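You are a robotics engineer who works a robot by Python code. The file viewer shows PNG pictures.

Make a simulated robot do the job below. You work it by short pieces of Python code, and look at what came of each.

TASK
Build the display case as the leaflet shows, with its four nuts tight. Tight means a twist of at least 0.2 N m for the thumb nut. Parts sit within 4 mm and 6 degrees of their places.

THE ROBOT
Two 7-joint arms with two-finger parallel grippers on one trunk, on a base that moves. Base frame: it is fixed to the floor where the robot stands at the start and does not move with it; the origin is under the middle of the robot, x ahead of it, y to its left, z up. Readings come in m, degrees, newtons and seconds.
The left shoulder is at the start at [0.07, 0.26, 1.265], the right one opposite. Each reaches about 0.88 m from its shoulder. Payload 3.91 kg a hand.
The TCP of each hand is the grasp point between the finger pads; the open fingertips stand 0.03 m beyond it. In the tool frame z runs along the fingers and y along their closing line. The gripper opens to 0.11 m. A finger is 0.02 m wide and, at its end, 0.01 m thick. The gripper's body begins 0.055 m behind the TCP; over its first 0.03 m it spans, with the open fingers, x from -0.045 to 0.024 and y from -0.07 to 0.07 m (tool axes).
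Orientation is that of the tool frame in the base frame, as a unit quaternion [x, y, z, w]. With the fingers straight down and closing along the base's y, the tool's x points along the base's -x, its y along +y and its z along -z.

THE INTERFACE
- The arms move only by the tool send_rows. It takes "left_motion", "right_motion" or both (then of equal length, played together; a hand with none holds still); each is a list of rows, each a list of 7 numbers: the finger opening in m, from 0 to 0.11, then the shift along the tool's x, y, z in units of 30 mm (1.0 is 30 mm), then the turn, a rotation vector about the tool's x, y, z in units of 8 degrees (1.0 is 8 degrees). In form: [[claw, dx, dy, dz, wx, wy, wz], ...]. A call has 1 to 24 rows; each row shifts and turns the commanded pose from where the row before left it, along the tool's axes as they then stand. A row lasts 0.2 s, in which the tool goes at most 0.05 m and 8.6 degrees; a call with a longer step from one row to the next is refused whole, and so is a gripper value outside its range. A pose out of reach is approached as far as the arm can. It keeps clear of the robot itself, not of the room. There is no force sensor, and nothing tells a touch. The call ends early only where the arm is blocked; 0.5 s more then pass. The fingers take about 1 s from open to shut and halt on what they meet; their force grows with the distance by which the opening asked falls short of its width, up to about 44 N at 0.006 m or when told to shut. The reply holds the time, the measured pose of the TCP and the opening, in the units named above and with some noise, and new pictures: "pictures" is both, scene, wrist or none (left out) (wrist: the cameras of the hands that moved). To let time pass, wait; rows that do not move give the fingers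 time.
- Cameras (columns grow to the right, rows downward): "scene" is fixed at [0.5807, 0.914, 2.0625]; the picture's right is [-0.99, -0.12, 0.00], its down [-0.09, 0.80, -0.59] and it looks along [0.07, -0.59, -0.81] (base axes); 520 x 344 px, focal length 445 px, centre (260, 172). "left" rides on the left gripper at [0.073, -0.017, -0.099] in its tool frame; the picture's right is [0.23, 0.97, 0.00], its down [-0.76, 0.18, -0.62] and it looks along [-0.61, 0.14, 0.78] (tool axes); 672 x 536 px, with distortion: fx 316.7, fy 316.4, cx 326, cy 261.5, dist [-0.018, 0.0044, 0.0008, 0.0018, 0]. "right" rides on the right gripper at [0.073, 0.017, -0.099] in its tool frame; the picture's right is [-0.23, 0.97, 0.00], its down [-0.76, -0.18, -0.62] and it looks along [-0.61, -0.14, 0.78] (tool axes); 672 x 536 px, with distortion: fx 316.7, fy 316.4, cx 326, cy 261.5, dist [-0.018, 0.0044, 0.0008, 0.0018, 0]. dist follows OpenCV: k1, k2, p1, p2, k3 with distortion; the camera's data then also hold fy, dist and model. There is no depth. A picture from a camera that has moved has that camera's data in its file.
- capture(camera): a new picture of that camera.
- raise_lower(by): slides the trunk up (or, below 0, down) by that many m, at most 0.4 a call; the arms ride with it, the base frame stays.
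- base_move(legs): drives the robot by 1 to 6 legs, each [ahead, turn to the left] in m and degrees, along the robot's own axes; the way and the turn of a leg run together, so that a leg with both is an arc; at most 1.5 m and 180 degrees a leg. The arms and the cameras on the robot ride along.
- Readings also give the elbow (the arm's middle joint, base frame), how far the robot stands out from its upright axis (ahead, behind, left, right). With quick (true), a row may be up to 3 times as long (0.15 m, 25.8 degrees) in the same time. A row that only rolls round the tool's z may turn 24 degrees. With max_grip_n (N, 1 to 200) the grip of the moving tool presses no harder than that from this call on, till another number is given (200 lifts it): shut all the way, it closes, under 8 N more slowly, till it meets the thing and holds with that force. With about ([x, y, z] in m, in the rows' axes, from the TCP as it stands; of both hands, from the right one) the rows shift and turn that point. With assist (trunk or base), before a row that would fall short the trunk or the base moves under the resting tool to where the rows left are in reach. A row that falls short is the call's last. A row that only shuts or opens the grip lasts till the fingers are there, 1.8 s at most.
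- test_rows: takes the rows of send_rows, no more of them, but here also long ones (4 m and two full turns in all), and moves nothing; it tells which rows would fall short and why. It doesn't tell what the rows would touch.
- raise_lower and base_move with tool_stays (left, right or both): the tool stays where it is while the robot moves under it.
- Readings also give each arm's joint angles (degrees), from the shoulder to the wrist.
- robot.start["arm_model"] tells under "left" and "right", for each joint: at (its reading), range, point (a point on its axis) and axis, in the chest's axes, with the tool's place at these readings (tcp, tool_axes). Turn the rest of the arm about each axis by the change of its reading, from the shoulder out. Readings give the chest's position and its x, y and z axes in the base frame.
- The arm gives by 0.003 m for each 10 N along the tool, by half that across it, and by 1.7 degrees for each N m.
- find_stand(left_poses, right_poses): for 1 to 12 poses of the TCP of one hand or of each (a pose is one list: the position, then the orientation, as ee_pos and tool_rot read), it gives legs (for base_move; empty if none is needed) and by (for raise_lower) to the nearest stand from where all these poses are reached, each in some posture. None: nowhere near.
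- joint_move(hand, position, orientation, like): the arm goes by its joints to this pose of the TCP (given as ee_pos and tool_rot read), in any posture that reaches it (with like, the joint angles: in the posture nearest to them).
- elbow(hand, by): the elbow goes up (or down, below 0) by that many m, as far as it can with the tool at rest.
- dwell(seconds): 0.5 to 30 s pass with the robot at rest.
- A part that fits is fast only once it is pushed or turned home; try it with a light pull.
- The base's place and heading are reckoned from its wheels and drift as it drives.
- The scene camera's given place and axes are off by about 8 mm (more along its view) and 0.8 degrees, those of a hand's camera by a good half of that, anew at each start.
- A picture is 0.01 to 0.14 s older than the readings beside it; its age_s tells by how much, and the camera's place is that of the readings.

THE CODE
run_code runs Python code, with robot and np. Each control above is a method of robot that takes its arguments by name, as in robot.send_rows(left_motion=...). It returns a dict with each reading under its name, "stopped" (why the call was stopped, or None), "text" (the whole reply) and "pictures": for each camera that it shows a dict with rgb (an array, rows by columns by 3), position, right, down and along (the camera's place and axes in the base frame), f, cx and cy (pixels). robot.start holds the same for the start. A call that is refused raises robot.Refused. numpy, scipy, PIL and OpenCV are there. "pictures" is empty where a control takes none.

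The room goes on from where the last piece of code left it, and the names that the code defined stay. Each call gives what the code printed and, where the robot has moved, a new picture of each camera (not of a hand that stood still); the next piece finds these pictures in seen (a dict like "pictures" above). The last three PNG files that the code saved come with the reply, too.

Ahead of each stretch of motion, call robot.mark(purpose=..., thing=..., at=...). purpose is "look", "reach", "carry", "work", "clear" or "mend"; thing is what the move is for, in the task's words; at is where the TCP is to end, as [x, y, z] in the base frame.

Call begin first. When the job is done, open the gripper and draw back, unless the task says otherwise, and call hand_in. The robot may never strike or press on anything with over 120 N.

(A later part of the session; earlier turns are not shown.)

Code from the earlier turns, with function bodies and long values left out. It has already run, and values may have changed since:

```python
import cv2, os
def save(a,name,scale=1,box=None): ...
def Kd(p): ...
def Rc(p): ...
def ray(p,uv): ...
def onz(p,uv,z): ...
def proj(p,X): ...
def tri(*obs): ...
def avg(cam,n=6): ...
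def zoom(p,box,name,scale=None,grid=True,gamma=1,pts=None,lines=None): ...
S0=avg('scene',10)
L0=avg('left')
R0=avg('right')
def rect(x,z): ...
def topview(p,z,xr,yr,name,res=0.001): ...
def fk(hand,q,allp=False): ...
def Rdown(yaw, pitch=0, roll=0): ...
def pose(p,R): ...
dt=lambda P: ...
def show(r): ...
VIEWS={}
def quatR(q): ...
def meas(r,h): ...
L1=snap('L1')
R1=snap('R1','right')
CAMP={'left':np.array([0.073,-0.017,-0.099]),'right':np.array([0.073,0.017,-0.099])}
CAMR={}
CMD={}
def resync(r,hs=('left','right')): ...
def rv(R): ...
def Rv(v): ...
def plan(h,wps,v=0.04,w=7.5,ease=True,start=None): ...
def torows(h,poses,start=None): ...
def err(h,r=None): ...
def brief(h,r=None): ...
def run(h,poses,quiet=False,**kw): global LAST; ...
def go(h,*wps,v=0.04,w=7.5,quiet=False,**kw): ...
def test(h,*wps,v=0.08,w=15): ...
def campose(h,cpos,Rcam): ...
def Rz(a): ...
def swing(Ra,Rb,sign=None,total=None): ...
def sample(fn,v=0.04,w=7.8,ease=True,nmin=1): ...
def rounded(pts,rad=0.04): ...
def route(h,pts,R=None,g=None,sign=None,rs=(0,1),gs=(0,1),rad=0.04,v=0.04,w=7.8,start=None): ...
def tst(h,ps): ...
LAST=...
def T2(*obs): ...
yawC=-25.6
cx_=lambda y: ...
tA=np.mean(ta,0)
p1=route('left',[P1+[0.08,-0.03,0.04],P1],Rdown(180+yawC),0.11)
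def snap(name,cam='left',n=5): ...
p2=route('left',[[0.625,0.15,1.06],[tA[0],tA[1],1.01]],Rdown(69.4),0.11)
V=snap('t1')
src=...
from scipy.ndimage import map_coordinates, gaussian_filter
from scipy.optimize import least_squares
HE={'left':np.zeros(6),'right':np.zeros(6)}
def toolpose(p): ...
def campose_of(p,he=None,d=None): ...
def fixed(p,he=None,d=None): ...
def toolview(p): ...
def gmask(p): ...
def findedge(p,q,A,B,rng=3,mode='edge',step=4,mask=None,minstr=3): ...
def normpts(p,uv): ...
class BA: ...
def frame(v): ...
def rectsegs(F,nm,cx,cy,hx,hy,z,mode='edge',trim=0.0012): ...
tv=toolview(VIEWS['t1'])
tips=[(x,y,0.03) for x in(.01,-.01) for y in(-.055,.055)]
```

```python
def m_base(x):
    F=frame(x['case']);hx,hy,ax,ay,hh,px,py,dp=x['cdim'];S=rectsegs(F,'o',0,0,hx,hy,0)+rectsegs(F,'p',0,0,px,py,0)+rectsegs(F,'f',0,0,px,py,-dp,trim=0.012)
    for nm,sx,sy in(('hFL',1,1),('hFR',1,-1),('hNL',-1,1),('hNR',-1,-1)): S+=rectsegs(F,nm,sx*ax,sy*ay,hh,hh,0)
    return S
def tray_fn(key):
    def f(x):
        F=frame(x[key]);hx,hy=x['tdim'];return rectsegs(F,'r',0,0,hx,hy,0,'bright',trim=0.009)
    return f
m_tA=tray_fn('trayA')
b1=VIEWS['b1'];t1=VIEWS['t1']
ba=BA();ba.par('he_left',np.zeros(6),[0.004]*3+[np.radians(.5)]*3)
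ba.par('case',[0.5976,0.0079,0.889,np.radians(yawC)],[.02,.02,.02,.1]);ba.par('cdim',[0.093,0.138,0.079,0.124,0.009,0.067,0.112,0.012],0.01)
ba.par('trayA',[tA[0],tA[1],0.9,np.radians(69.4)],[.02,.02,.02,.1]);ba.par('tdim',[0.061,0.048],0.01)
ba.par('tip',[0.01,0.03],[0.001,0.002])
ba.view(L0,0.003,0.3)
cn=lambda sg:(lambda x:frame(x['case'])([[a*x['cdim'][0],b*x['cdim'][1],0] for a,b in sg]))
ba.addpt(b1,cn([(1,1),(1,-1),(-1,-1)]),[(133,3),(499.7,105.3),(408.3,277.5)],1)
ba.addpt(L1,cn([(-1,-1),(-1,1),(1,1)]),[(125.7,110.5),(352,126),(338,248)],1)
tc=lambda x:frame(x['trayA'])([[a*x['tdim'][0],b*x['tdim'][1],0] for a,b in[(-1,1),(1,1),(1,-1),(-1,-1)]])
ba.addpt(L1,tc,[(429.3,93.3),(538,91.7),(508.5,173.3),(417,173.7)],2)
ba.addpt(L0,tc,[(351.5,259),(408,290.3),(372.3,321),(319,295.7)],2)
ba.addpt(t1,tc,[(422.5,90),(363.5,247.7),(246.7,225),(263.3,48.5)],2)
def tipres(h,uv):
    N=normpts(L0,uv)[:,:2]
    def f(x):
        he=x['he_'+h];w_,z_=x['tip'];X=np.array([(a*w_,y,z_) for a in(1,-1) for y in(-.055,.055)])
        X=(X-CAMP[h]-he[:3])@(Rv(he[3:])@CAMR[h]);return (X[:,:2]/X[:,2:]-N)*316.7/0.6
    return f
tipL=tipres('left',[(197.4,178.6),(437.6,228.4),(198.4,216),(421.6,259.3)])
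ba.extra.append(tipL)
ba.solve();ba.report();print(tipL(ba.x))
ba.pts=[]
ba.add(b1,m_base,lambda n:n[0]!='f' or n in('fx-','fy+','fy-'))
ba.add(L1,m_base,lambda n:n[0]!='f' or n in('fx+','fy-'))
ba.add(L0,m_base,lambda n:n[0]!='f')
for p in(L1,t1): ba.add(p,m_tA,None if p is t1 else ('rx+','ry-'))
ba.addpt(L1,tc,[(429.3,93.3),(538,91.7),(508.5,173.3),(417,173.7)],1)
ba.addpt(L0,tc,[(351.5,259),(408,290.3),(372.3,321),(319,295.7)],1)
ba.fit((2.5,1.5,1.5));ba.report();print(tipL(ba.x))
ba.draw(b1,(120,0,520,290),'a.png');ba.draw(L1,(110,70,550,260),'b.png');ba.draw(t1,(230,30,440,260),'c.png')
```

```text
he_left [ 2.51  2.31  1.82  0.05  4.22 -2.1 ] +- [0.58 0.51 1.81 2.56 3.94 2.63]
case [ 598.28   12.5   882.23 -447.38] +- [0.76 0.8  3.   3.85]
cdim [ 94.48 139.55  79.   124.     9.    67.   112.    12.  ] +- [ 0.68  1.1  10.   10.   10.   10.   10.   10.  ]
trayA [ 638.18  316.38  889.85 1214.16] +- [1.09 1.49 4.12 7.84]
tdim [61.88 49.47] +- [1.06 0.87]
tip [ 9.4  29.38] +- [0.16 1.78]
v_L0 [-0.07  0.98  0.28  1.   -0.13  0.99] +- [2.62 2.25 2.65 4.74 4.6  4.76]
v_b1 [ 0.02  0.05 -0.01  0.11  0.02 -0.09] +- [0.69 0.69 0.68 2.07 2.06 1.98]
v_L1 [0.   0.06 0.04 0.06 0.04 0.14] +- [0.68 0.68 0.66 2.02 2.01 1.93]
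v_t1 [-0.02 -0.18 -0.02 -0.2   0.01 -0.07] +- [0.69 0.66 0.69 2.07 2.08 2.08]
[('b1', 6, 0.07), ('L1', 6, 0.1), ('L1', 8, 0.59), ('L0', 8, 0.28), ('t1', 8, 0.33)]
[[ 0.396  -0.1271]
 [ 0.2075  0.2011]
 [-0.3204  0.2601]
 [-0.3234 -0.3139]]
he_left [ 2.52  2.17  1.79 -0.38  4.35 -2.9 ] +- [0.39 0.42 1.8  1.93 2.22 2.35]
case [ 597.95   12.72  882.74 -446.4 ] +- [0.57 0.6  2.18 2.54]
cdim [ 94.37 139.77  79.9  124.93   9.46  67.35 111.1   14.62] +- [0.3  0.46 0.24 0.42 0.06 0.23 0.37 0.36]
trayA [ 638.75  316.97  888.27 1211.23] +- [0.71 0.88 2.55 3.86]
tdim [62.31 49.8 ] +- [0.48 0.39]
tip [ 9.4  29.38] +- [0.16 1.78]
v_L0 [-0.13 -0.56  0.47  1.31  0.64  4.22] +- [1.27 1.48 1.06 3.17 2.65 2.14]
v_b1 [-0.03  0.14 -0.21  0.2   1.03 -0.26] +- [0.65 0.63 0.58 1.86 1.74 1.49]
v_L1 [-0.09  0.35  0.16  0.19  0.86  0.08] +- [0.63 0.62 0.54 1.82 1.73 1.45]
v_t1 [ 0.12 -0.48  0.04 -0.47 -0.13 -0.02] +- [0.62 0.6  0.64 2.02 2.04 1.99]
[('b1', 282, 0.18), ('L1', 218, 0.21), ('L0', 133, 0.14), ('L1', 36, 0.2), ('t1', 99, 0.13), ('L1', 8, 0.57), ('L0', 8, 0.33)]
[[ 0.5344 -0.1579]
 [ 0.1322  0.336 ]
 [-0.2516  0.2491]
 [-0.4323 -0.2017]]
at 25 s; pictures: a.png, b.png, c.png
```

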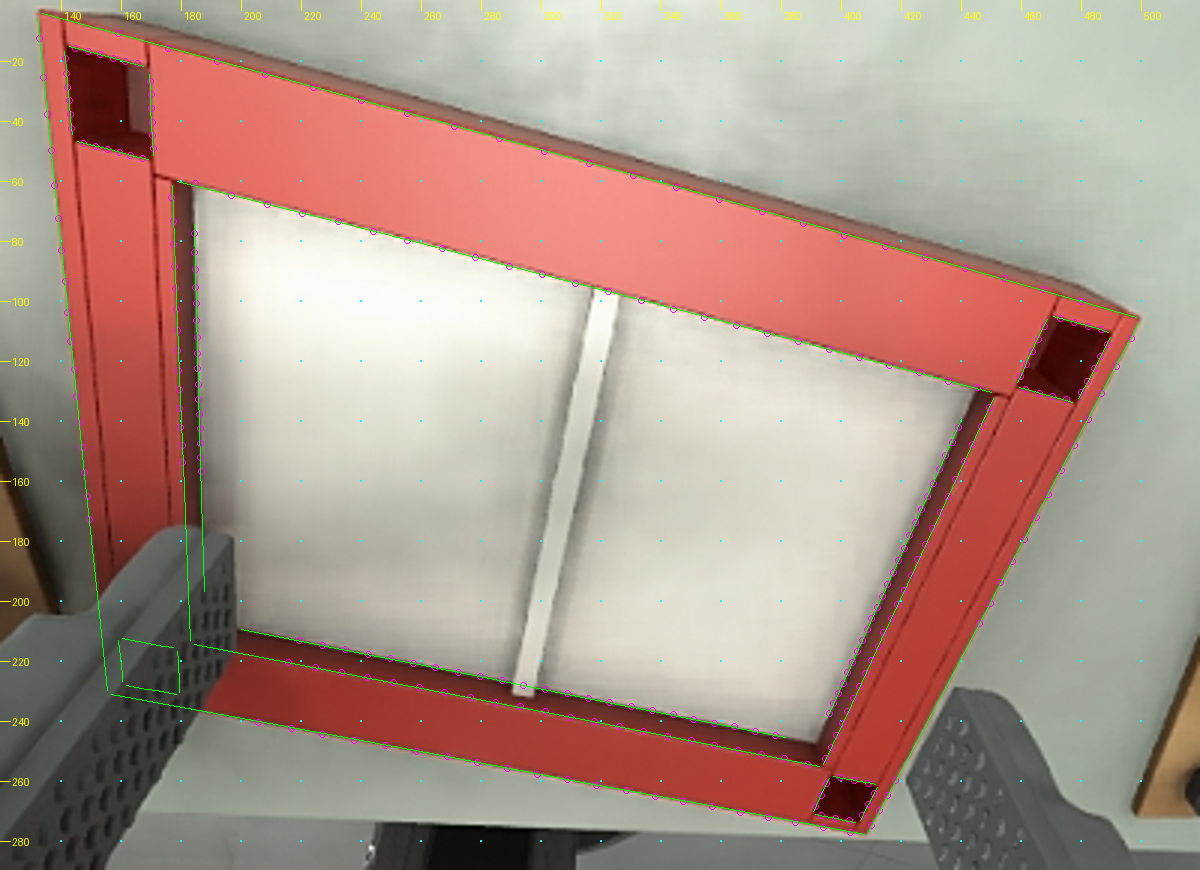

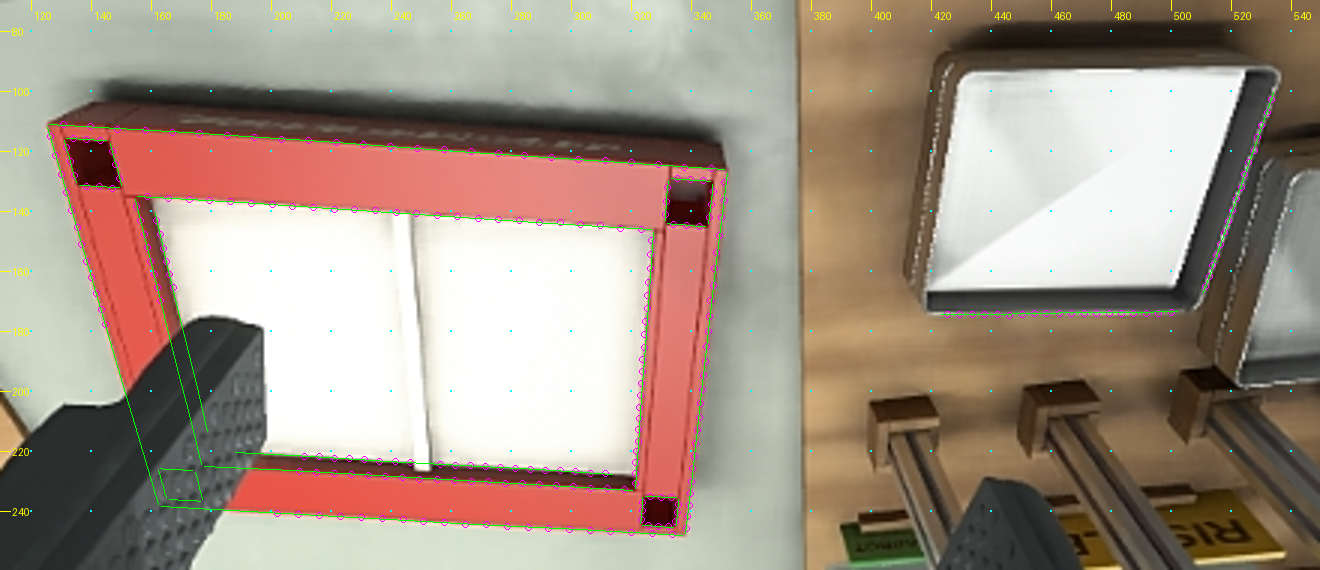

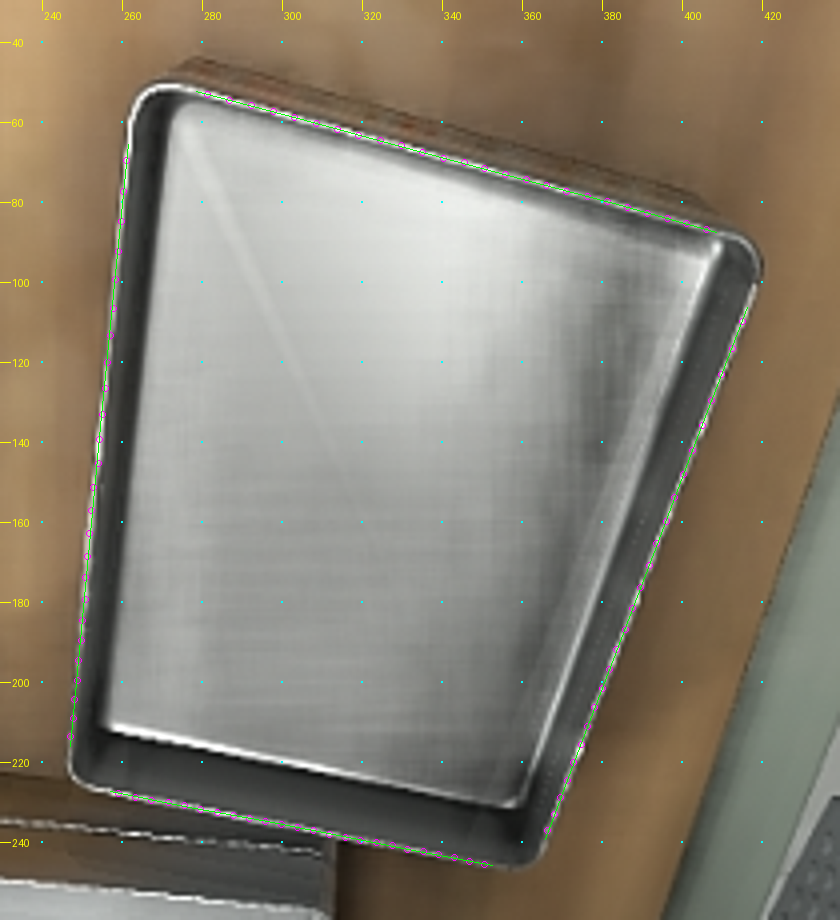

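```python
HE['left']=ba.x['he_left'].copy();TIPZ=0.0294
def tool_in(b,p):
    P,R=toolpose(p);d=b.x['v_'+p['name']];return P+d[:3],Rv(d[3:])@R
def rel(b,p,P,R):
    """commanded pose that brings the true tool to P,R, from the offset found in view p"""
    Pt,Rt=tool_in(b,p);Pc,Rc_=p['cmd']
    return np.array(P)+(Pc-Pt),Rc_@Rt.T@R
F=frame(ba.x['trayA']);q=ba.posed(L1);qt=ba.posed(t1)
def local(q,uv,v,axis,val):
    """intersect pixel rays with the plane local[axis]=val of the frame v"""
    R=Rz(np.degrees(v[3]));o=R.T@(q['position']-v[:3]);d=ray(q,uv)@R
    return o+d*((val-o[axis])/d[:,axis:axis+1])
print('lower rim, bottom',local(q,[(420.3,122),(415.3,122)],ba.x['trayA'],0,-0.0623))
print('floor',local(qt,[(310,221.5)],ba.x['trayA'],0,0.060),local(q,[(460,165.8)],ba.x['trayA'],1,-0.048))
qb=ba.posed(b1)
print('base foot',local(ba.posed(L1),[(240,109)],ba.x['case'],0,-0.0944),'divider top',local(qb,[(290.5,231),(297.5,232)],ba.x['case'],0,-0.0673))
c=ba.x['trayA'];Pg,Rg=rel(ba,t1,[c[0],c[1],c[2]-0.0065+TIPZ],Rdown(np.degrees(c[3])));print(Pg)
run('left',route('left',[Pg+[0,0,0.04],Pg],Rg,0.11,rs=(0,.5),v=0.03,rad=0.02))
V=snap('t2');ba.add(V,m_tA);ba.fit((3,1.5));ba.report(['he_left','trayA','tdim','v_t1','v_t2'])
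Pt,Rt=tool_in(ba,V);print('tray in tool',Rt.T@(ba.x['trayA'][:3]-Pt))
ba.draw(V,(100,0,600,360),'a.png')
```

```text
lower rim, bottom [[-0.0623  0.0123 -0.0223]
 [-0.0623  0.006  -0.0468]]
floor [[ 0.06    0.0022 -0.0219]] [[ 0.0041 -0.048  -0.0242]]
base foot [[-0.0944 -0.0092 -0.0458]] divider top [[-0.0673  0.0033 -0.0073]
 [-0.0673 -0.0041 -0.008 ]]
[0.6367 0.3188 0.9088]
left t 26.4 pos [0.6374, 0.3193, 0.9097] err mm [0.7 0.5 0.9] deg [ 0.19 -0.26 -0.01] grip 0.1099 q [96.6, 59.5, -124.3, 133.1, -66.3, -16.8, -96.6] chest z 1.2652 
t2 cam-cmd [-0.6  0.7 -0.5] [-0.01 -0.22  0.17]
he_left [ 2.53  2.07  1.83 -0.79  4.26 -3.28] +- [0.36 0.4  1.8  1.86 2.02 2.22]
trayA [ 638.22  316.79  889.2  1212.42] +- [0.5  0.65 2.12 2.99]
tdim [62.11 49.65] +- [0.37 0.31]
v_t1 [-0.27 -0.39  0.23 -0.33  0.31  0.25] +- [0.49 0.49 0.57 1.98 1.99 1.86]
v_t2 [ 0.43 -0.17 -0.19  0.07 -0.04 -0.31] +- [0.48 0.46 0.58 1.91 1.99 1.82]
[('b1', 282, 0.18), ('L1', 218, 0.21), ('L0', 133, 0.13), ('L1', 36, 0.22), ('t1', 99, 0.13), ('t2', 89, 0.12), ('L1', 8, 0.58), ('L0', 8, 0.34)]
tray in tool [ 0.002  -0.0016  0.0196]
at 26 s; pictures: scene, left, a.png
```

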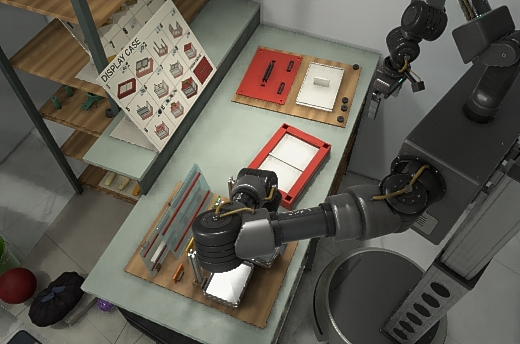

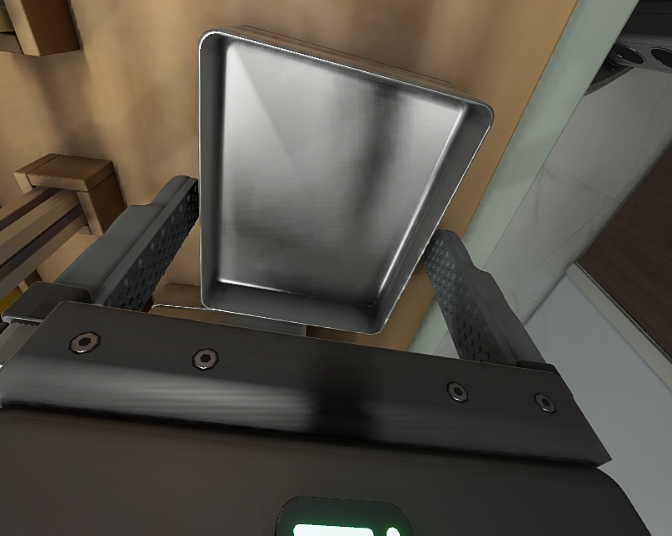

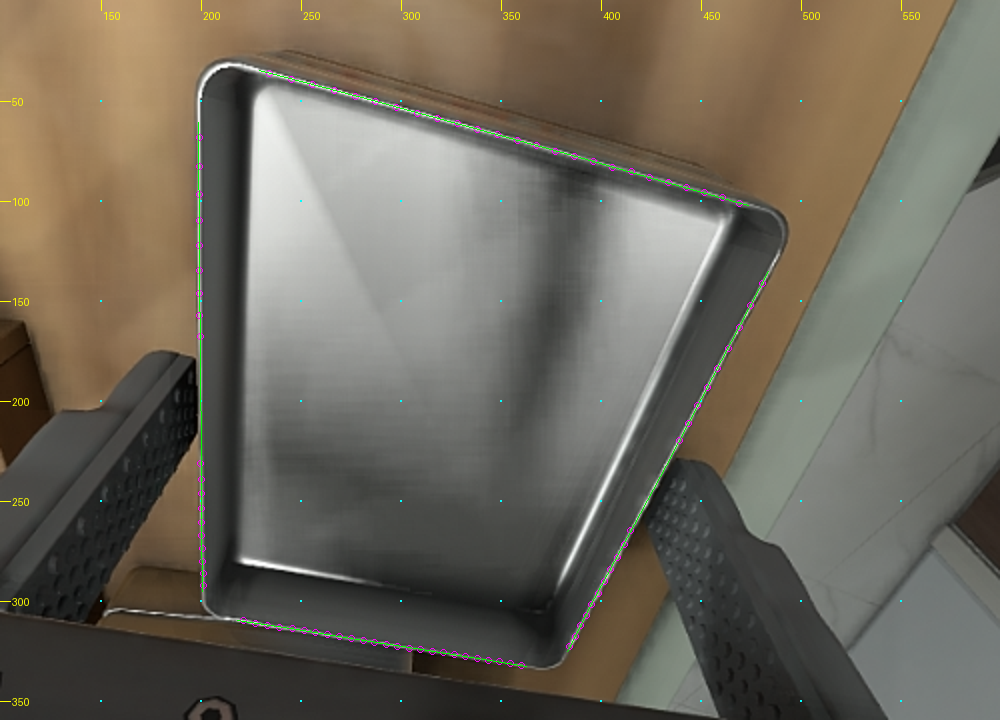

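```python
c=ba.x['trayA'];Pg,Rg=rel(ba,V,[c[0],c[1],c[2]-0.008+TIPZ],Rdown(np.degrees(c[3])))
run('left',[(Pg,Rg,0.106),(Pg,Rg,0.085)],max_grip_n=25)
run('left',[(Pg,Rg,0.085)]*2)
robot.mark(purpose='carry',thing='tray',at=[0.573,-0.039,0.913])
run('left',route('left',[Pg+[0,0,0.035]],v=0.02))
V=snap('t3')
def held(p,fn,x0,sel=None,rngs=(4,2,1.5),sig=None,extra={},draw=None):
    """fit a held part in the tool frame; fn(x) uses x['h'] (6-vector pose in tool frame)"""
    q=toolview(p);q['cam']='scene';q['name']='tool';q.pop('f32',None);q['mask']=gmask(p)
    b=BA();b.par('h',x0,sig if sig is not None else [.005]*3+[.05]*3)
    for k,(v,s_) in extra.items(): b.par(k,v,s_)
    b.view(q,1e-6,1e-4);b.add(q,fn,sel);b.fit(rngs);b.report(['h']+list(extra))
    if draw: b.draw(q,draw,'a.png')
    return b
def frame6(v): 
    R=Rv(v[3:]);o=np.array(v[:3]);return lambda X:np.array(X,float)@R.T+o
TD=ba.x['tdim'].copy()
hb_=held(V,lambda x:rectsegs(frame6(x['h']),'r',0,0,TD[0],TD[1],0,'bright',trim=0.009),[0,0,0.0214,0,0,0],draw=(100,0,600,360))
```

```text
left t 27.3 pos [0.6381, 0.3164, 0.9101] err mm [ 0.4  0.  -0.4] deg [-0.04  0.03  0.07] grip 0.0996 q [96.7, 59.2, -124.1, 132.6, -66.2, -15.9, -96.8] chest z 1.2652 
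left t 27.9 pos [0.6378, 0.3164, 0.9101] err mm [ 0.1  0.  -0.4] deg [-0.04  0.03  0.07] grip 0.0992 q [96.7, 59.2, -124.0, 132.6, -66.2, -15.8, -96.9] chest z 1.2652 
left t 29.0 pos [0.6391, 0.3131, 0.9462] err mm [ 1.4 -3.3  0.7] deg [-0.04  0.03  0.07] grip 0.0992 q [102.1, 59.9, -122.0, 136.1, -70.5, -10.8, -93.2] chest z 1.2651 
t3 cam-cmd [ 0.4 -3.2 -0.7] [ 0.13 -0.01  0.2 ]
h [-0.73  0.26 20.45  7.61 -2.31  1.22] +- [0.08 0.17 0.19 8.05 3.11 1.87]
[('tool', 83, 0.26)]
at 29 s; pictures: scene, left, a.png
```

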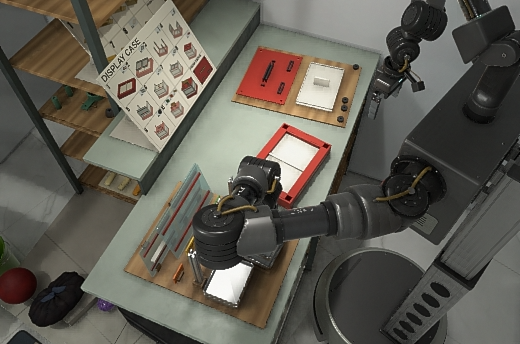

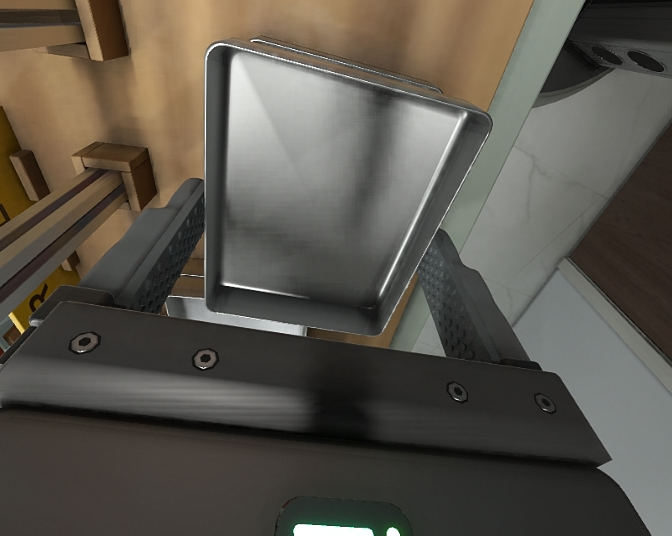

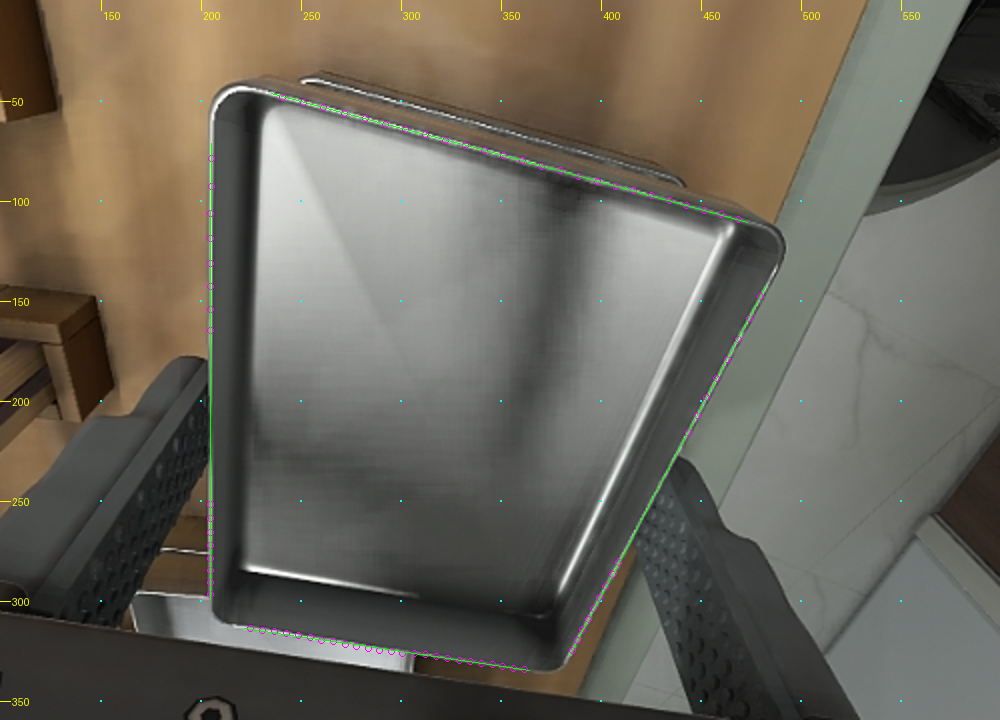

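```python
CASE=ba.x['case'].copy();CD=ba.x['cdim'].copy();yawC=np.degrees(CASE[3])
def addmask(p,pts):
    if 'mask' not in p: p['mask']=gmask(p)
    cv2.fillConvexPoly(p['mask'],cv2.convexHull(proj(toolview(p),pts).round().astype(np.int32)),1)
def box(c,h): return [(c[0]+a*h[0],c[1]+b*h[1],c[2]+d*h[2]) for a in(1,-1) for b in(1,-1) for d in(1,-1)]
def place_pose(Pobj,Robj_tool,hvec):
    """tool position so that held point hvec (tool frame) is at Pobj"""
    return np.array(Pobj)-Robj_tool@np.array(hvec)
hT=hb_.x['h'][:3].copy()
Rp=Rdown(yawC+180);Pp=place_pose(frame(CASE)([0,-0.057,0.009]),Rp,hT);print(Pp)
ps=route('left',[[0.625,0.25,0.965],Pp+[0.005,0.02,0.055],Pp+[0,0,0.026]],Rp,rad=0.03,rs=(0.05,0.9))
tst('left',ps);run('left',ps)
V=snap('p1');addmask(V,box([hT[0],0,hT[2]+0.012],[0.065,0.053,0.014]))
ba.add(V,m_base,lambda n:n[0] in 'oh' or n in('px+','py+'));ba.fit((3,1.5));ba.report(['he_left','case','cdim','v_p1'])
ba.draw(V,(0,0,672,360),'a.png')
```

```text
[ 0.5741 -0.0387  0.9122]
14 every row is in reach
left t 32.3 pos [0.5731, -0.0359, 0.936] err mm [-1.   2.8 -2.2] deg [-0.25 -0.06 -0.1 ] grip 0.0992 q [94.9, 4.0, -111.2, 93.5, -68.7, 3.6, 8.4] chest z 1.2635 
p1 cam-cmd [-0.7  0.7 -2. ] [-0.2   0.05 -0.09]
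he_left [ 2.71  2.16  1.8  -0.54  3.46 -2.4 ] +- [0.32 0.34 1.79 1.53 1.62 2.04]
case [ 597.6    12.58  883.19 -446.57] +- [0.44 0.43 1.94 2.1 ]
cdim [ 94.57 139.69  79.84 124.87   9.41  67.32 111.03  14.55] +- [0.23 0.32 0.19 0.29 0.04 0.17 0.27 0.35]
v_p1 [ 0.67  0.46 -0.21  0.35  0.44 -1.05] +- [0.47 0.48 0.51 1.63 1.61 1.34]
[('b1', 282, 0.23), ('L1', 218, 0.21), ('L0', 133, 0.13), ('L1', 36, 0.23), ('t1', 99, 0.13), ('t2', 89, 0.12), ('p1', 92, 0.17), ('L1', 8, 0.59), ('L0', 8, 0.35)]
at 32 s; pictures: scene, left, a.png
```

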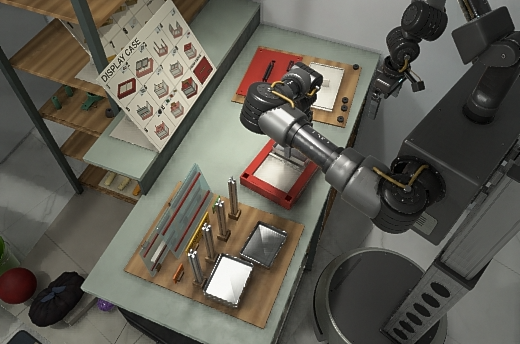

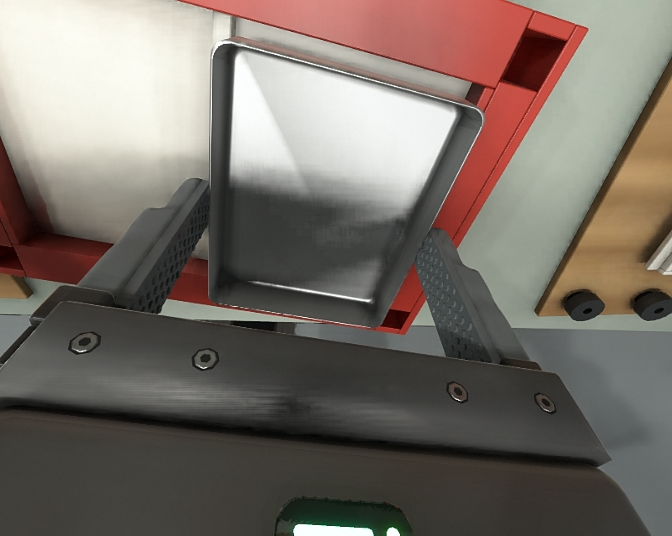

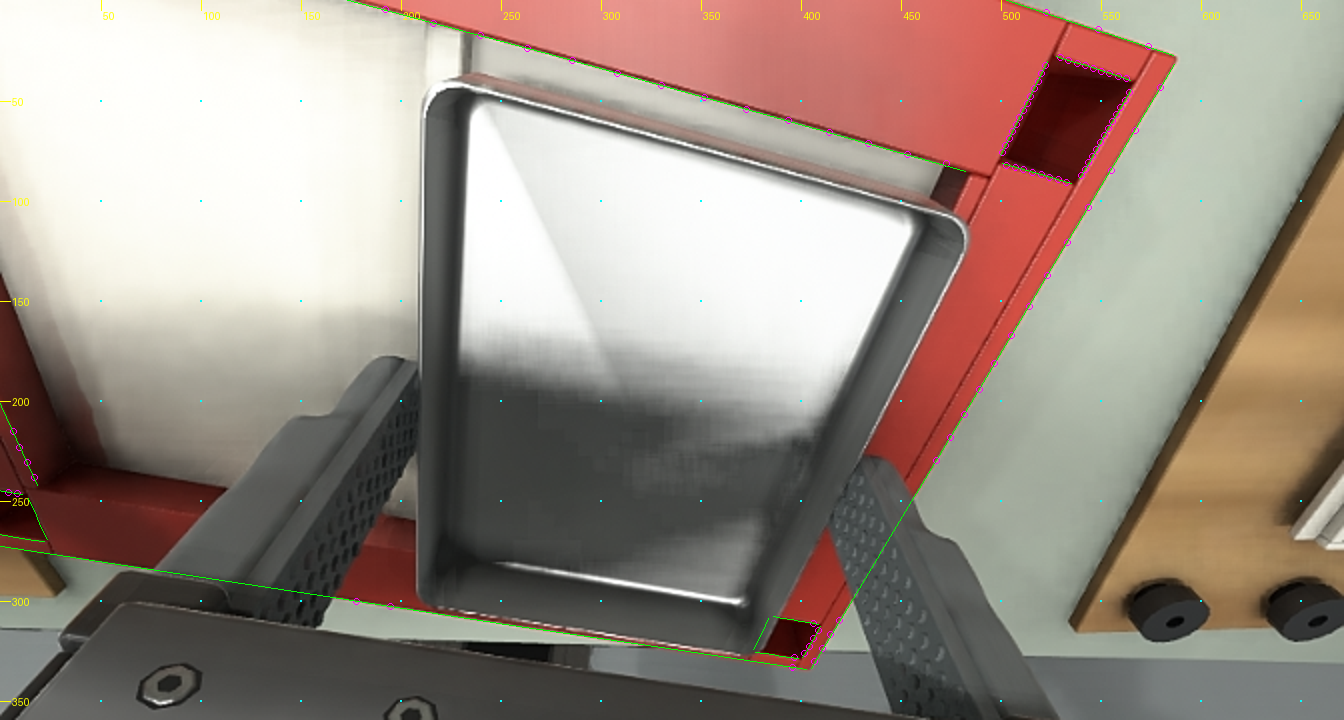

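```python
trayh=lambda x:rectsegs(frame6(x['h']),'r',0,0,TD[0],TD[1],0,'bright',trim=0.009)
hb_=held(V,trayh,[0,0,0.0254,0,0,0],draw=(100,0,600,360),rngs=(5,3,1.5))
print(V['grip'])
```

```text
h [-0.58  0.14 27.08 -1.26 -5.05  1.58] +- [0.08 0.17 0.2  8.53 3.23 2.05]
[('tool', 84, 0.24)]
0.0992
at 32 s; pictures: a.png
```

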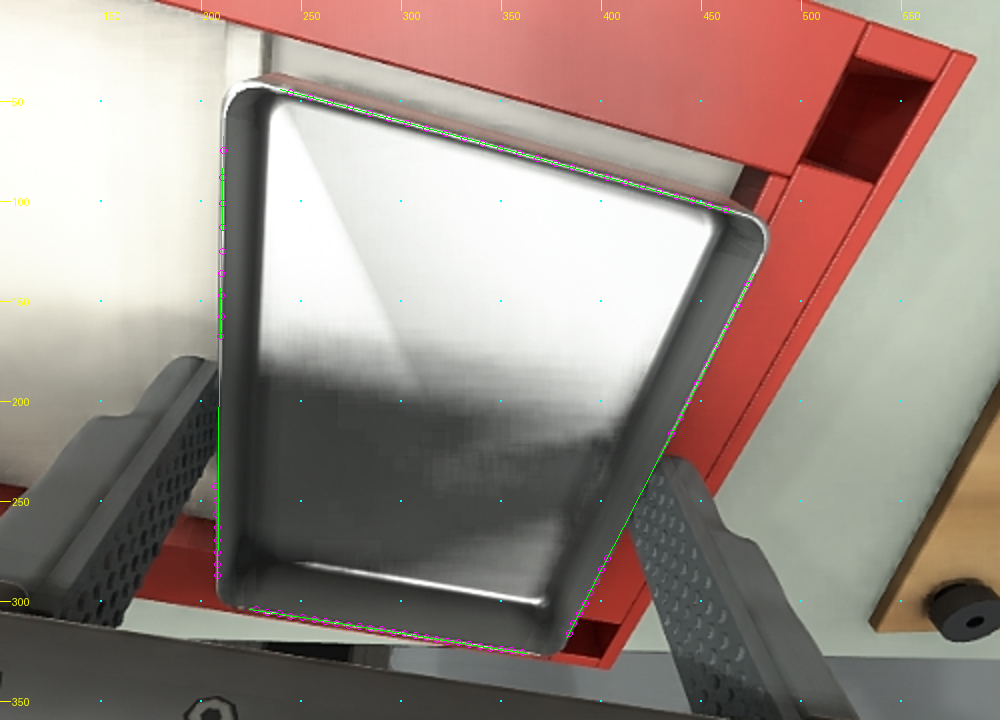

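```python
CASE=ba.x['case'].copy();HE['left']=ba.x['he_left'].copy()
Pt,Rt=tool_in(ba,V);hT=hb_.x['h'][:3].copy()
def tocase(P): return Rz(-np.degrees(CASE[3]))@(np.array(P)-CASE[:3])
print('tray now',tocase(Pt+Rt@hT))
Pp,Rq=rel(ba,V,place_pose(frame(CASE)([0,-0.057,0.009]),Rp,hT),Rp)
g=CMD['left'][2]
run('left',[(Pp+[0,0,0.009],Rq,g),(Pp,Rq,g)])
V=snap('p2');hb_=held(V,trayh,[0,0,0.027,0,0,0],draw=(100,0,600,360),rngs=(5,3,1.5))
addmask(V,box([hT[0],0,hT[2]+0.012],[0.065,0.053,0.014]))
ba.add(V,m_base,lambda n:n[0] in 'oh' or n in('px+','py+'));ba.fit((3,1.5));ba.report(['v_p2'])
Pt,Rt=tool_in(ba,V);print('tray now',tocase(Pt+Rt@hb_.x['h'][:3]))
```

```text
tray now [-0.0007 -0.0549  0.0256]
left t 33.1 pos [0.575, -0.0412, 0.9199] err mm [ 1.2 -0.2 -1.7] deg [ 0.1  -0.23  0.  ] grip 0.0992 q [93.2, 2.8, -112.3, 90.9, -68.2, 2.7, 7.4] chest z 1.2637 
p2 cam-cmd [ 0.8 -1.  -1.7] [ 0.04 -0.26  0.03]
h [-0.5   0.1  26.98  0.05 -6.06  2.83] +- [0.09 0.17 0.21 8.51 3.3  2.17]
[('tool', 85, 0.25)]
v_p2 [ 0.17  0.58 -0.23  0.36  0.53  0.23] +- [0.4  0.41 0.45 1.96 1.62 1.18]
[('b1', 282, 0.25), ('L1', 218, 0.21), ('L0', 134, 0.12), ('L1', 36, 0.24), ('t1', 99, 0.13), ('t2', 89, 0.12), ('p1', 91, 0.15), ('p2', 79, 0.13), ('L1', 8, 0.59), ('L0', 8, 0.36)]
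tray now [ 0.0025 -0.0579  0.0093]
at 33 s; pictures: scene, left, a.png
```

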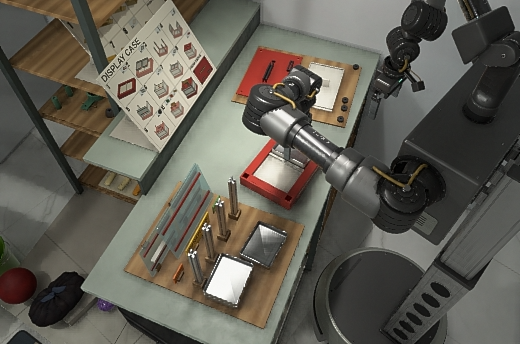

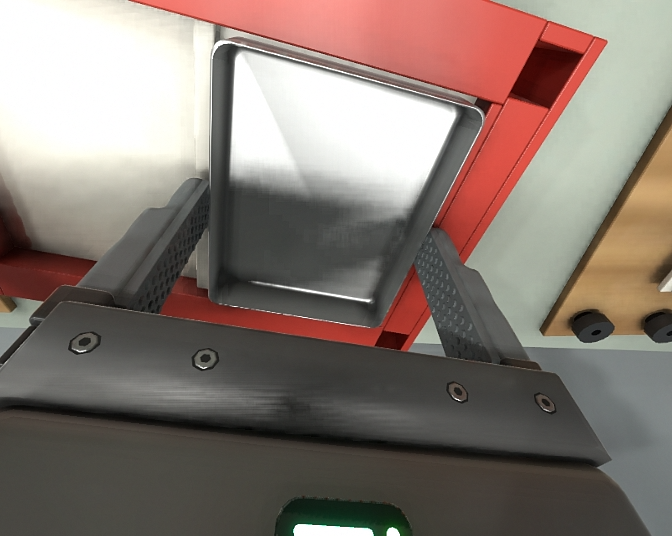

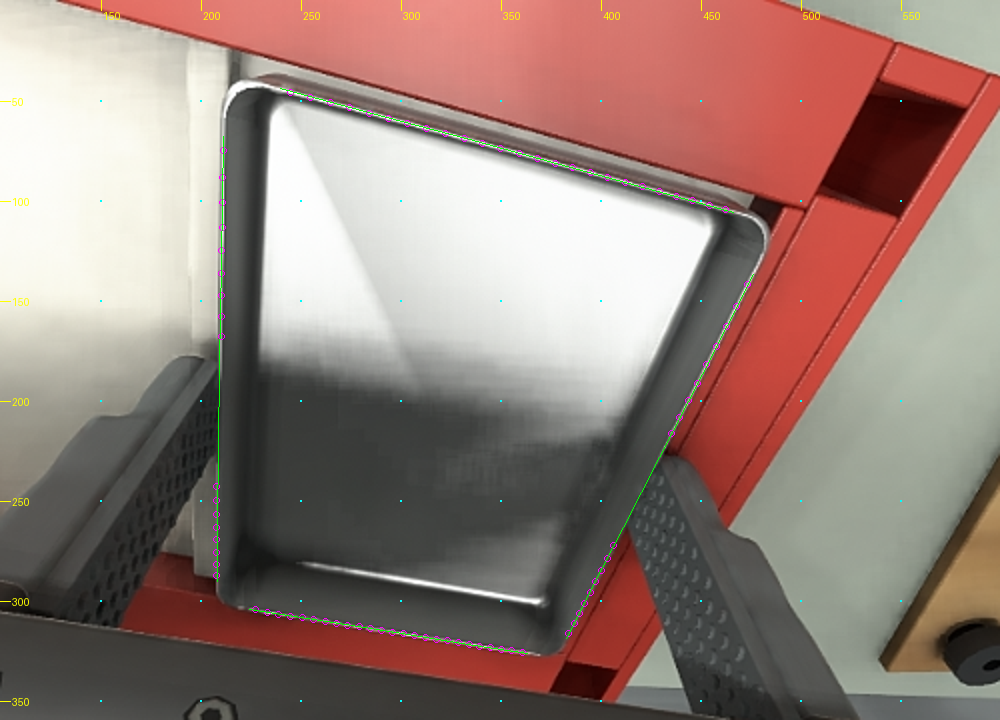

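```python
LOG=[]
def run(h,poses,quiet=False,**kw):
    global LAST
    for i in range(0,len(poses),24):
        ch=poses[i:i+24];prev=list(CMD[h]);q0=LAST[h+'_joint angles']
        r=robot.send_rows(**{h+'_motion':torows(h,ch)},**kw);LAST=r
        CMD[h]=list(ch[-1])
        p=robot.capture(camera=h)['pictures'][h];p['cam']=h;p.pop('rgb');Tc=toolpose(p)
        LOG.append(dict(h=h,prev=prev,poses=ch,q0=q0,q=r[h+'_joint angles'],meas=meas(r,h),camT=Tc,chest=r['chest position'],base=r['robot x, y, heading'],grip=r[h+'_grip_width'],t=r['time']))
        if r['stopped']:
            brief(h);print(r['text']);resync(r,(h,));raise RuntimeError('stopped')
    if not quiet: brief(h);print('    cam-cmd',((Tc[0]-CMD[h][0])*1000).round(1),np.degrees(rv(Tc[1]@CMD[h][1].T)).round(2))
    return r
P,R,g=CMD['left'];P=P+Rz(yawC)@np.array([-0.0025,0.0008,0])
run('left',[(P,R,g)])
robot.mark(purpose='clear',thing='tray',at=list(map(float,P+[0,0,0.05])))
run('left',[(P,R,0.11),(P,R,0.11)])
V=snap('p3');addmask(V,box([hT[0],0,hT[2]+0.012],[0.065,0.053,0.014]))
ba.add(V,m_base,lambda n:n[0] in 'oh' or n in('px+','py+'))
ba.par('tray1',list(frame(CASE)([0,-0.057,0.009]))+[CASE[3]],[.01,.01,.01,.1]);m_t1=tray_fn('tray1')
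V2=dict(V);V2['mask']=gmask(V);ba.add(V2,m_t1);ba.fit((4,2,1.5));print(tocase(ba.x['tray1'][:3]),np.degrees(ba.x['tray1'][3]-CASE[3]))
c=ba.x['trayA']
robot.mark(purpose='reach',thing='tray',at=[float(c[0]),float(c[1]),0.885])
ps=route('left',[P+[0,0,0.05],[0.625,0.25,0.96],[c[0],c[1],0.95],[c[0],c[1],0.912]],Rdown(np.degrees(c[3])),rs=(0.12,0.85),rad=0.03)
run('left',ps)
V=snap('t4')
ba.par('trayA2',c-[0,0,0.0235,0],[.01,.01,.01,.1]);m_tA2=tray_fn('trayA2');ba.add(V,m_tA2);ba.fit((5,2,1.5));ba.report(['trayA','trayA2','v_t4'])
ba.draw(V,(100,0,600,360),'a.png')
```

```text
left t 33.7 pos [0.572, -0.0387, 0.9206] err mm [ 0.1  0.5 -1. ] deg [-0.06 -0.42 -0.14] grip 0.0992 q [93.2, 3.0, -112.1, 91.7, -68.3, 2.3, 8.0] chest z 1.2636 
    cam-cmd [ 0.7  1.4 -1.3] [-0.12 -0.28  0.05]
left t 34.4 pos [0.5721, -0.0387, 0.9205] err mm [ 0.2  0.5 -1.1] deg [-0.06 -0.42 -0.14] grip 0.1104 q [93.2, 3.0, -112.1, 91.7, -68.3, 2.3, 8.0] chest z 1.2636 
    cam-cmd [ 0.7  1.4 -1.4] [-0.11 -0.27  0.06]
p3 cam-cmd [ 0.3  1.7 -1. ] [-0.11 -0.27  0.06]
[-0.0004 -0.057   0.0063] 0.09328193768809731
left t 37.9 pos [0.6339, 0.3165, 0.9116] err mm [-4.3  0.  -0.4] deg [ 0.09  0.07 -0.09] grip 0.1104 q [98.8, 58.4, -126.7, 133.8, -65.1, -16.1, -95.6] chest z 1.2649 
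    cam-cmd [-3.7 -2.3 -0.5] [ 0.14 -0.04 -0.14]
t4 cam-cmd [-3.9 -2.5 -0.7] [ 0.14 -0.04 -0.14]
trayA [ 638.16  316.49  889.41 1211.4 ] +- [0.49 0.6  2.02 2.78]
trayA2 [ 638.16  316.17  867.09 1210.29] +- [0.74 0.85 2.02 3.63]
v_t4 [-0.    0.   -0.01 -0.14  0.1   0.  ] +- [0.7  0.7  0.7  1.93 2.02 2.09]
[('b1', 281, 0.26), ('L1', 218, 0.21), ('L0', 134, 0.13), ('L1', 36, 0.23), ('t1', 99, 0.13), ('t2', 89, 0.12), ('p1', 91, 0.15), ('p2', 79, 0.12), ('p3', 89, 0.16), ('p3', 98, 0.29), ('t4', 100, 0.15), ('L1', 8, 0.59), ('L0', 8, 0.36)]
at 38 s; pictures: scene, left, a.png
```

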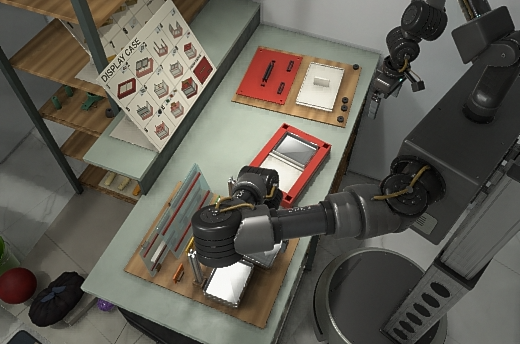

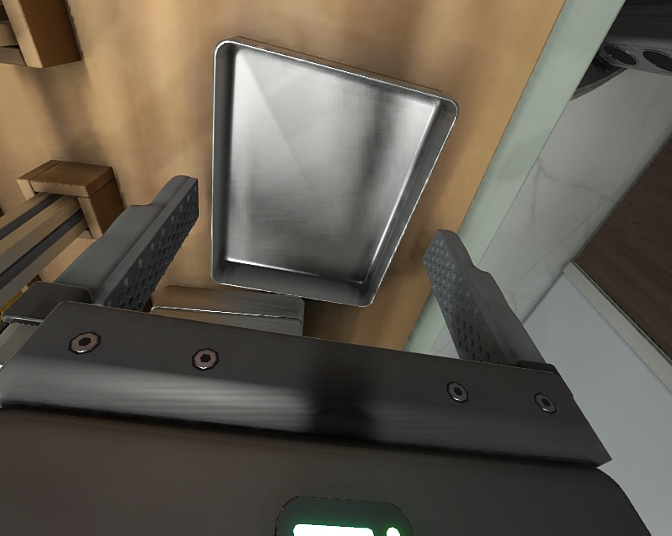

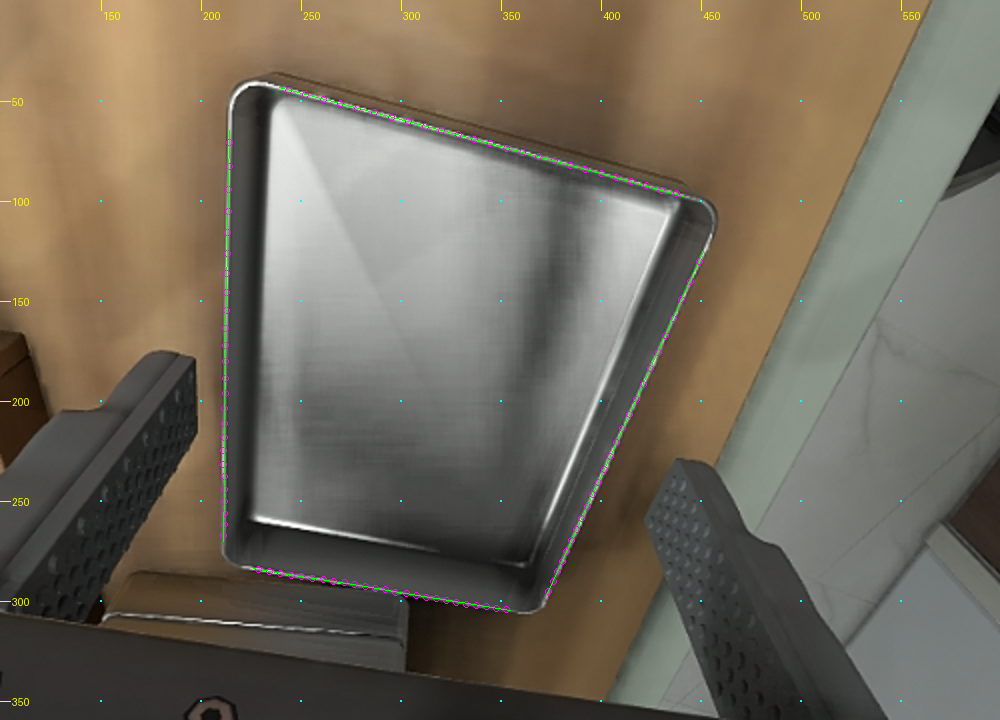

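```python
RAMP=2
def sample(fn,v=0.04,w=7.8,ease=True,nmin=1):
    ss=np.linspace(0,1,401);ps=[fn(s) for s in ss];c=[0]
    for a,b in zip(ps[:-1],ps[1:]):
        c.append(c[-1]+max(np.linalg.norm(b[0]-a[0])/v,np.degrees(np.linalg.norm(rv(a[1].T@b[1])))/w,1e-9))
    c=np.array(c);T=c[-1];n=nmin
    while True:
        i=np.arange(n);st=np.minimum(1,np.minimum(i+1,n-i)/(RAMP+1))
        if st.sum()>=T: break
        n+=1
    u=np.cumsum(st)/st.sum()*T
    return [fn(float(np.interp(x,c,ss))) for x in u]
c=ba.x['trayA2'];Pd=np.array([c[0],c[1],c[2]-0.0095+TIPZ]);Rd=Rdown(np.degrees(c[3]))
Pg,Rg=rel(ba,V,Pd,Rd);Pg=(Pg+Pd)/2
run('left',route('left',[Pg],Rg,0.11,v=0.015),max_grip_n=200)
V=snap('t5');ba.add(V,m_tA2);ba.fit((3,1.5));ba.report(['v_t5'])
Pt,Rt=tool_in(ba,V);print('tray in tool',Rt.T@(ba.x['trayA2'][:3]-Pt))
```

```text
left t 38.9 pos [0.639, 0.3163, 0.8857] err mm [-1.1 -0.4 -1.5] deg [ 0.22  0.03 -0.1 ] grip 0.1104 q [91.7, 58.9, -122.5, 130.0, -64.9, -18.6, -99.1] chest z 1.2649 
    cam-cmd [-1.8 -1.3 -0.5] [ 0.16  0.03 -0.12]
t5 cam-cmd [-1.9 -1.5 -0.7] [ 0.16  0.03 -0.12]
v_t5 [-0.02 -0.28 -0.03  0.19 -0.12  0.05] +- [0.5  0.5  0.51 1.83 1.96 1.81]
[('b1', 282, 0.26), ('L1', 218, 0.21), ('L0', 134, 0.12), ('L1', 36, 0.23), ('t1', 99, 0.14), ('t2', 89, 0.12), ('p1', 91, 0.15), ('p2', 79, 0.12), ('p3', 89, 0.16), ('p3', 98, 0.29), ('t4', 100, 0.15), ('t5', 93, 0.1), ('L1', 8, 0.59), ('L0', 8, 0.36)]
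tray in tool [-0.0006  0.0007  0.0191]
at 39 s; pictures: scene, left
```

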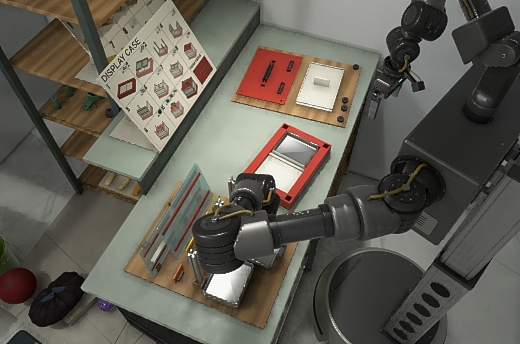

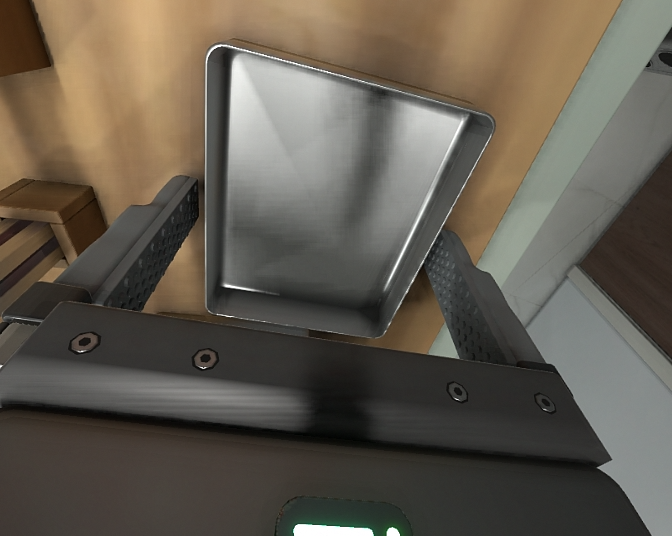

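```python
P,R,g=CMD['left']
run('left',[(P,R,0.085)]*2,max_grip_n=200)
CASE=ba.x['case'].copy();Rp=Rdown(np.degrees(CASE[3])+180);hT=np.array([-0.0006,0,0.0191])
Pp=place_pose(frame(CASE)([0,0.057,0.0063]),Rp,hT)
robot.mark(purpose='carry',thing='tray',at=list(map(float,Pp)))
ps=route('left',[P+[0,0,0.065],Pp+[0,0,0.045],Pp+[0,0,0.026]],Rp,rad=0.04,rs=(0.12,0.92),v=0.03,w=6.5)
run('left',ps)
V=snap('p4');hb_=held(V,trayh,[0,0,0.021,0,0,0],draw=(100,0,600,360),rngs=(6,3,1.5));hT=hb_.x['h'][:3].copy()
addmask(V,box([hT[0],0,hT[2]+0.012],[0.065,0.053,0.014]))
ba.add(V,m_base,lambda n:n[:2] in('ox','oy','hF','hN') and n!='hNRx+' or n in('px+',));ba.fit((3,1.5));ba.report(['case','v_p4'])
Pt,Rt=tool_in(ba,V);print('tray now',tocase(Pt+Rt@hT))
```

```text
left t 39.9 pos [0.638, 0.3164, 0.8863] err mm [-2.1 -0.3 -0.9] deg [-0.19  0.03 -0.16] grip 0.099 q [91.6, 59.2, -122.5, 130.2, -64.5, -18.8, -99.5] chest z 1.2642 
    cam-cmd [-1.8 -2.  -1.2] [-0.15 -0.01 -0.1 ]
left t 44.0 pos [0.6225, 0.0643, 0.9326] err mm [-0.1  0.6 -2.2] deg [-0.27 -0.17 -0.16] grip 0.099 q [94.0, 20.9, -110.9, 107.6, -70.2, -2.4, 4.6] chest z 1.2646 
    cam-cmd [ 0.   0.  -2.5] [-0.36 -0.18 -0.07]
p4 cam-cmd [-0.3  0.6 -2.2] [-0.36 -0.18 -0.07]
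h [-0.32  0.17 18.96 -1.06 -7.06  1.26] +- [0.08 0.19 0.19 9.39 3.13 1.87]
[('tool', 80, 0.24)]
case [ 597.42   12.45  883.32 -446.84] +- [0.33 0.31 1.8  1.89]
v_p4 [ 0.3   0.24  0.22  1.05  0.69 -1.16] +- [0.34 0.34 0.34 1.39 1.76 1.22]
[('b1', 282, 0.26), ('L1', 218, 0.21), ('L0', 134, 0.13), ('L1', 36, 0.23), ('t1', 99, 0.14), ('t2', 89, 0.13), ('p1', 91, 0.15), ('p2', 79, 0.12), ('p3', 89, 0.16), ('p3', 98, 0.29), ('t4', 100, 0.15), ('t5', 93, 0.11), ('p4', 61, 0.13), ('L1', 8, 0.59), ('L0', 8, 0.36)]
tray now [0.0003 0.0574 0.0303]
at 44 s; pictures: scene, left, a.png
```

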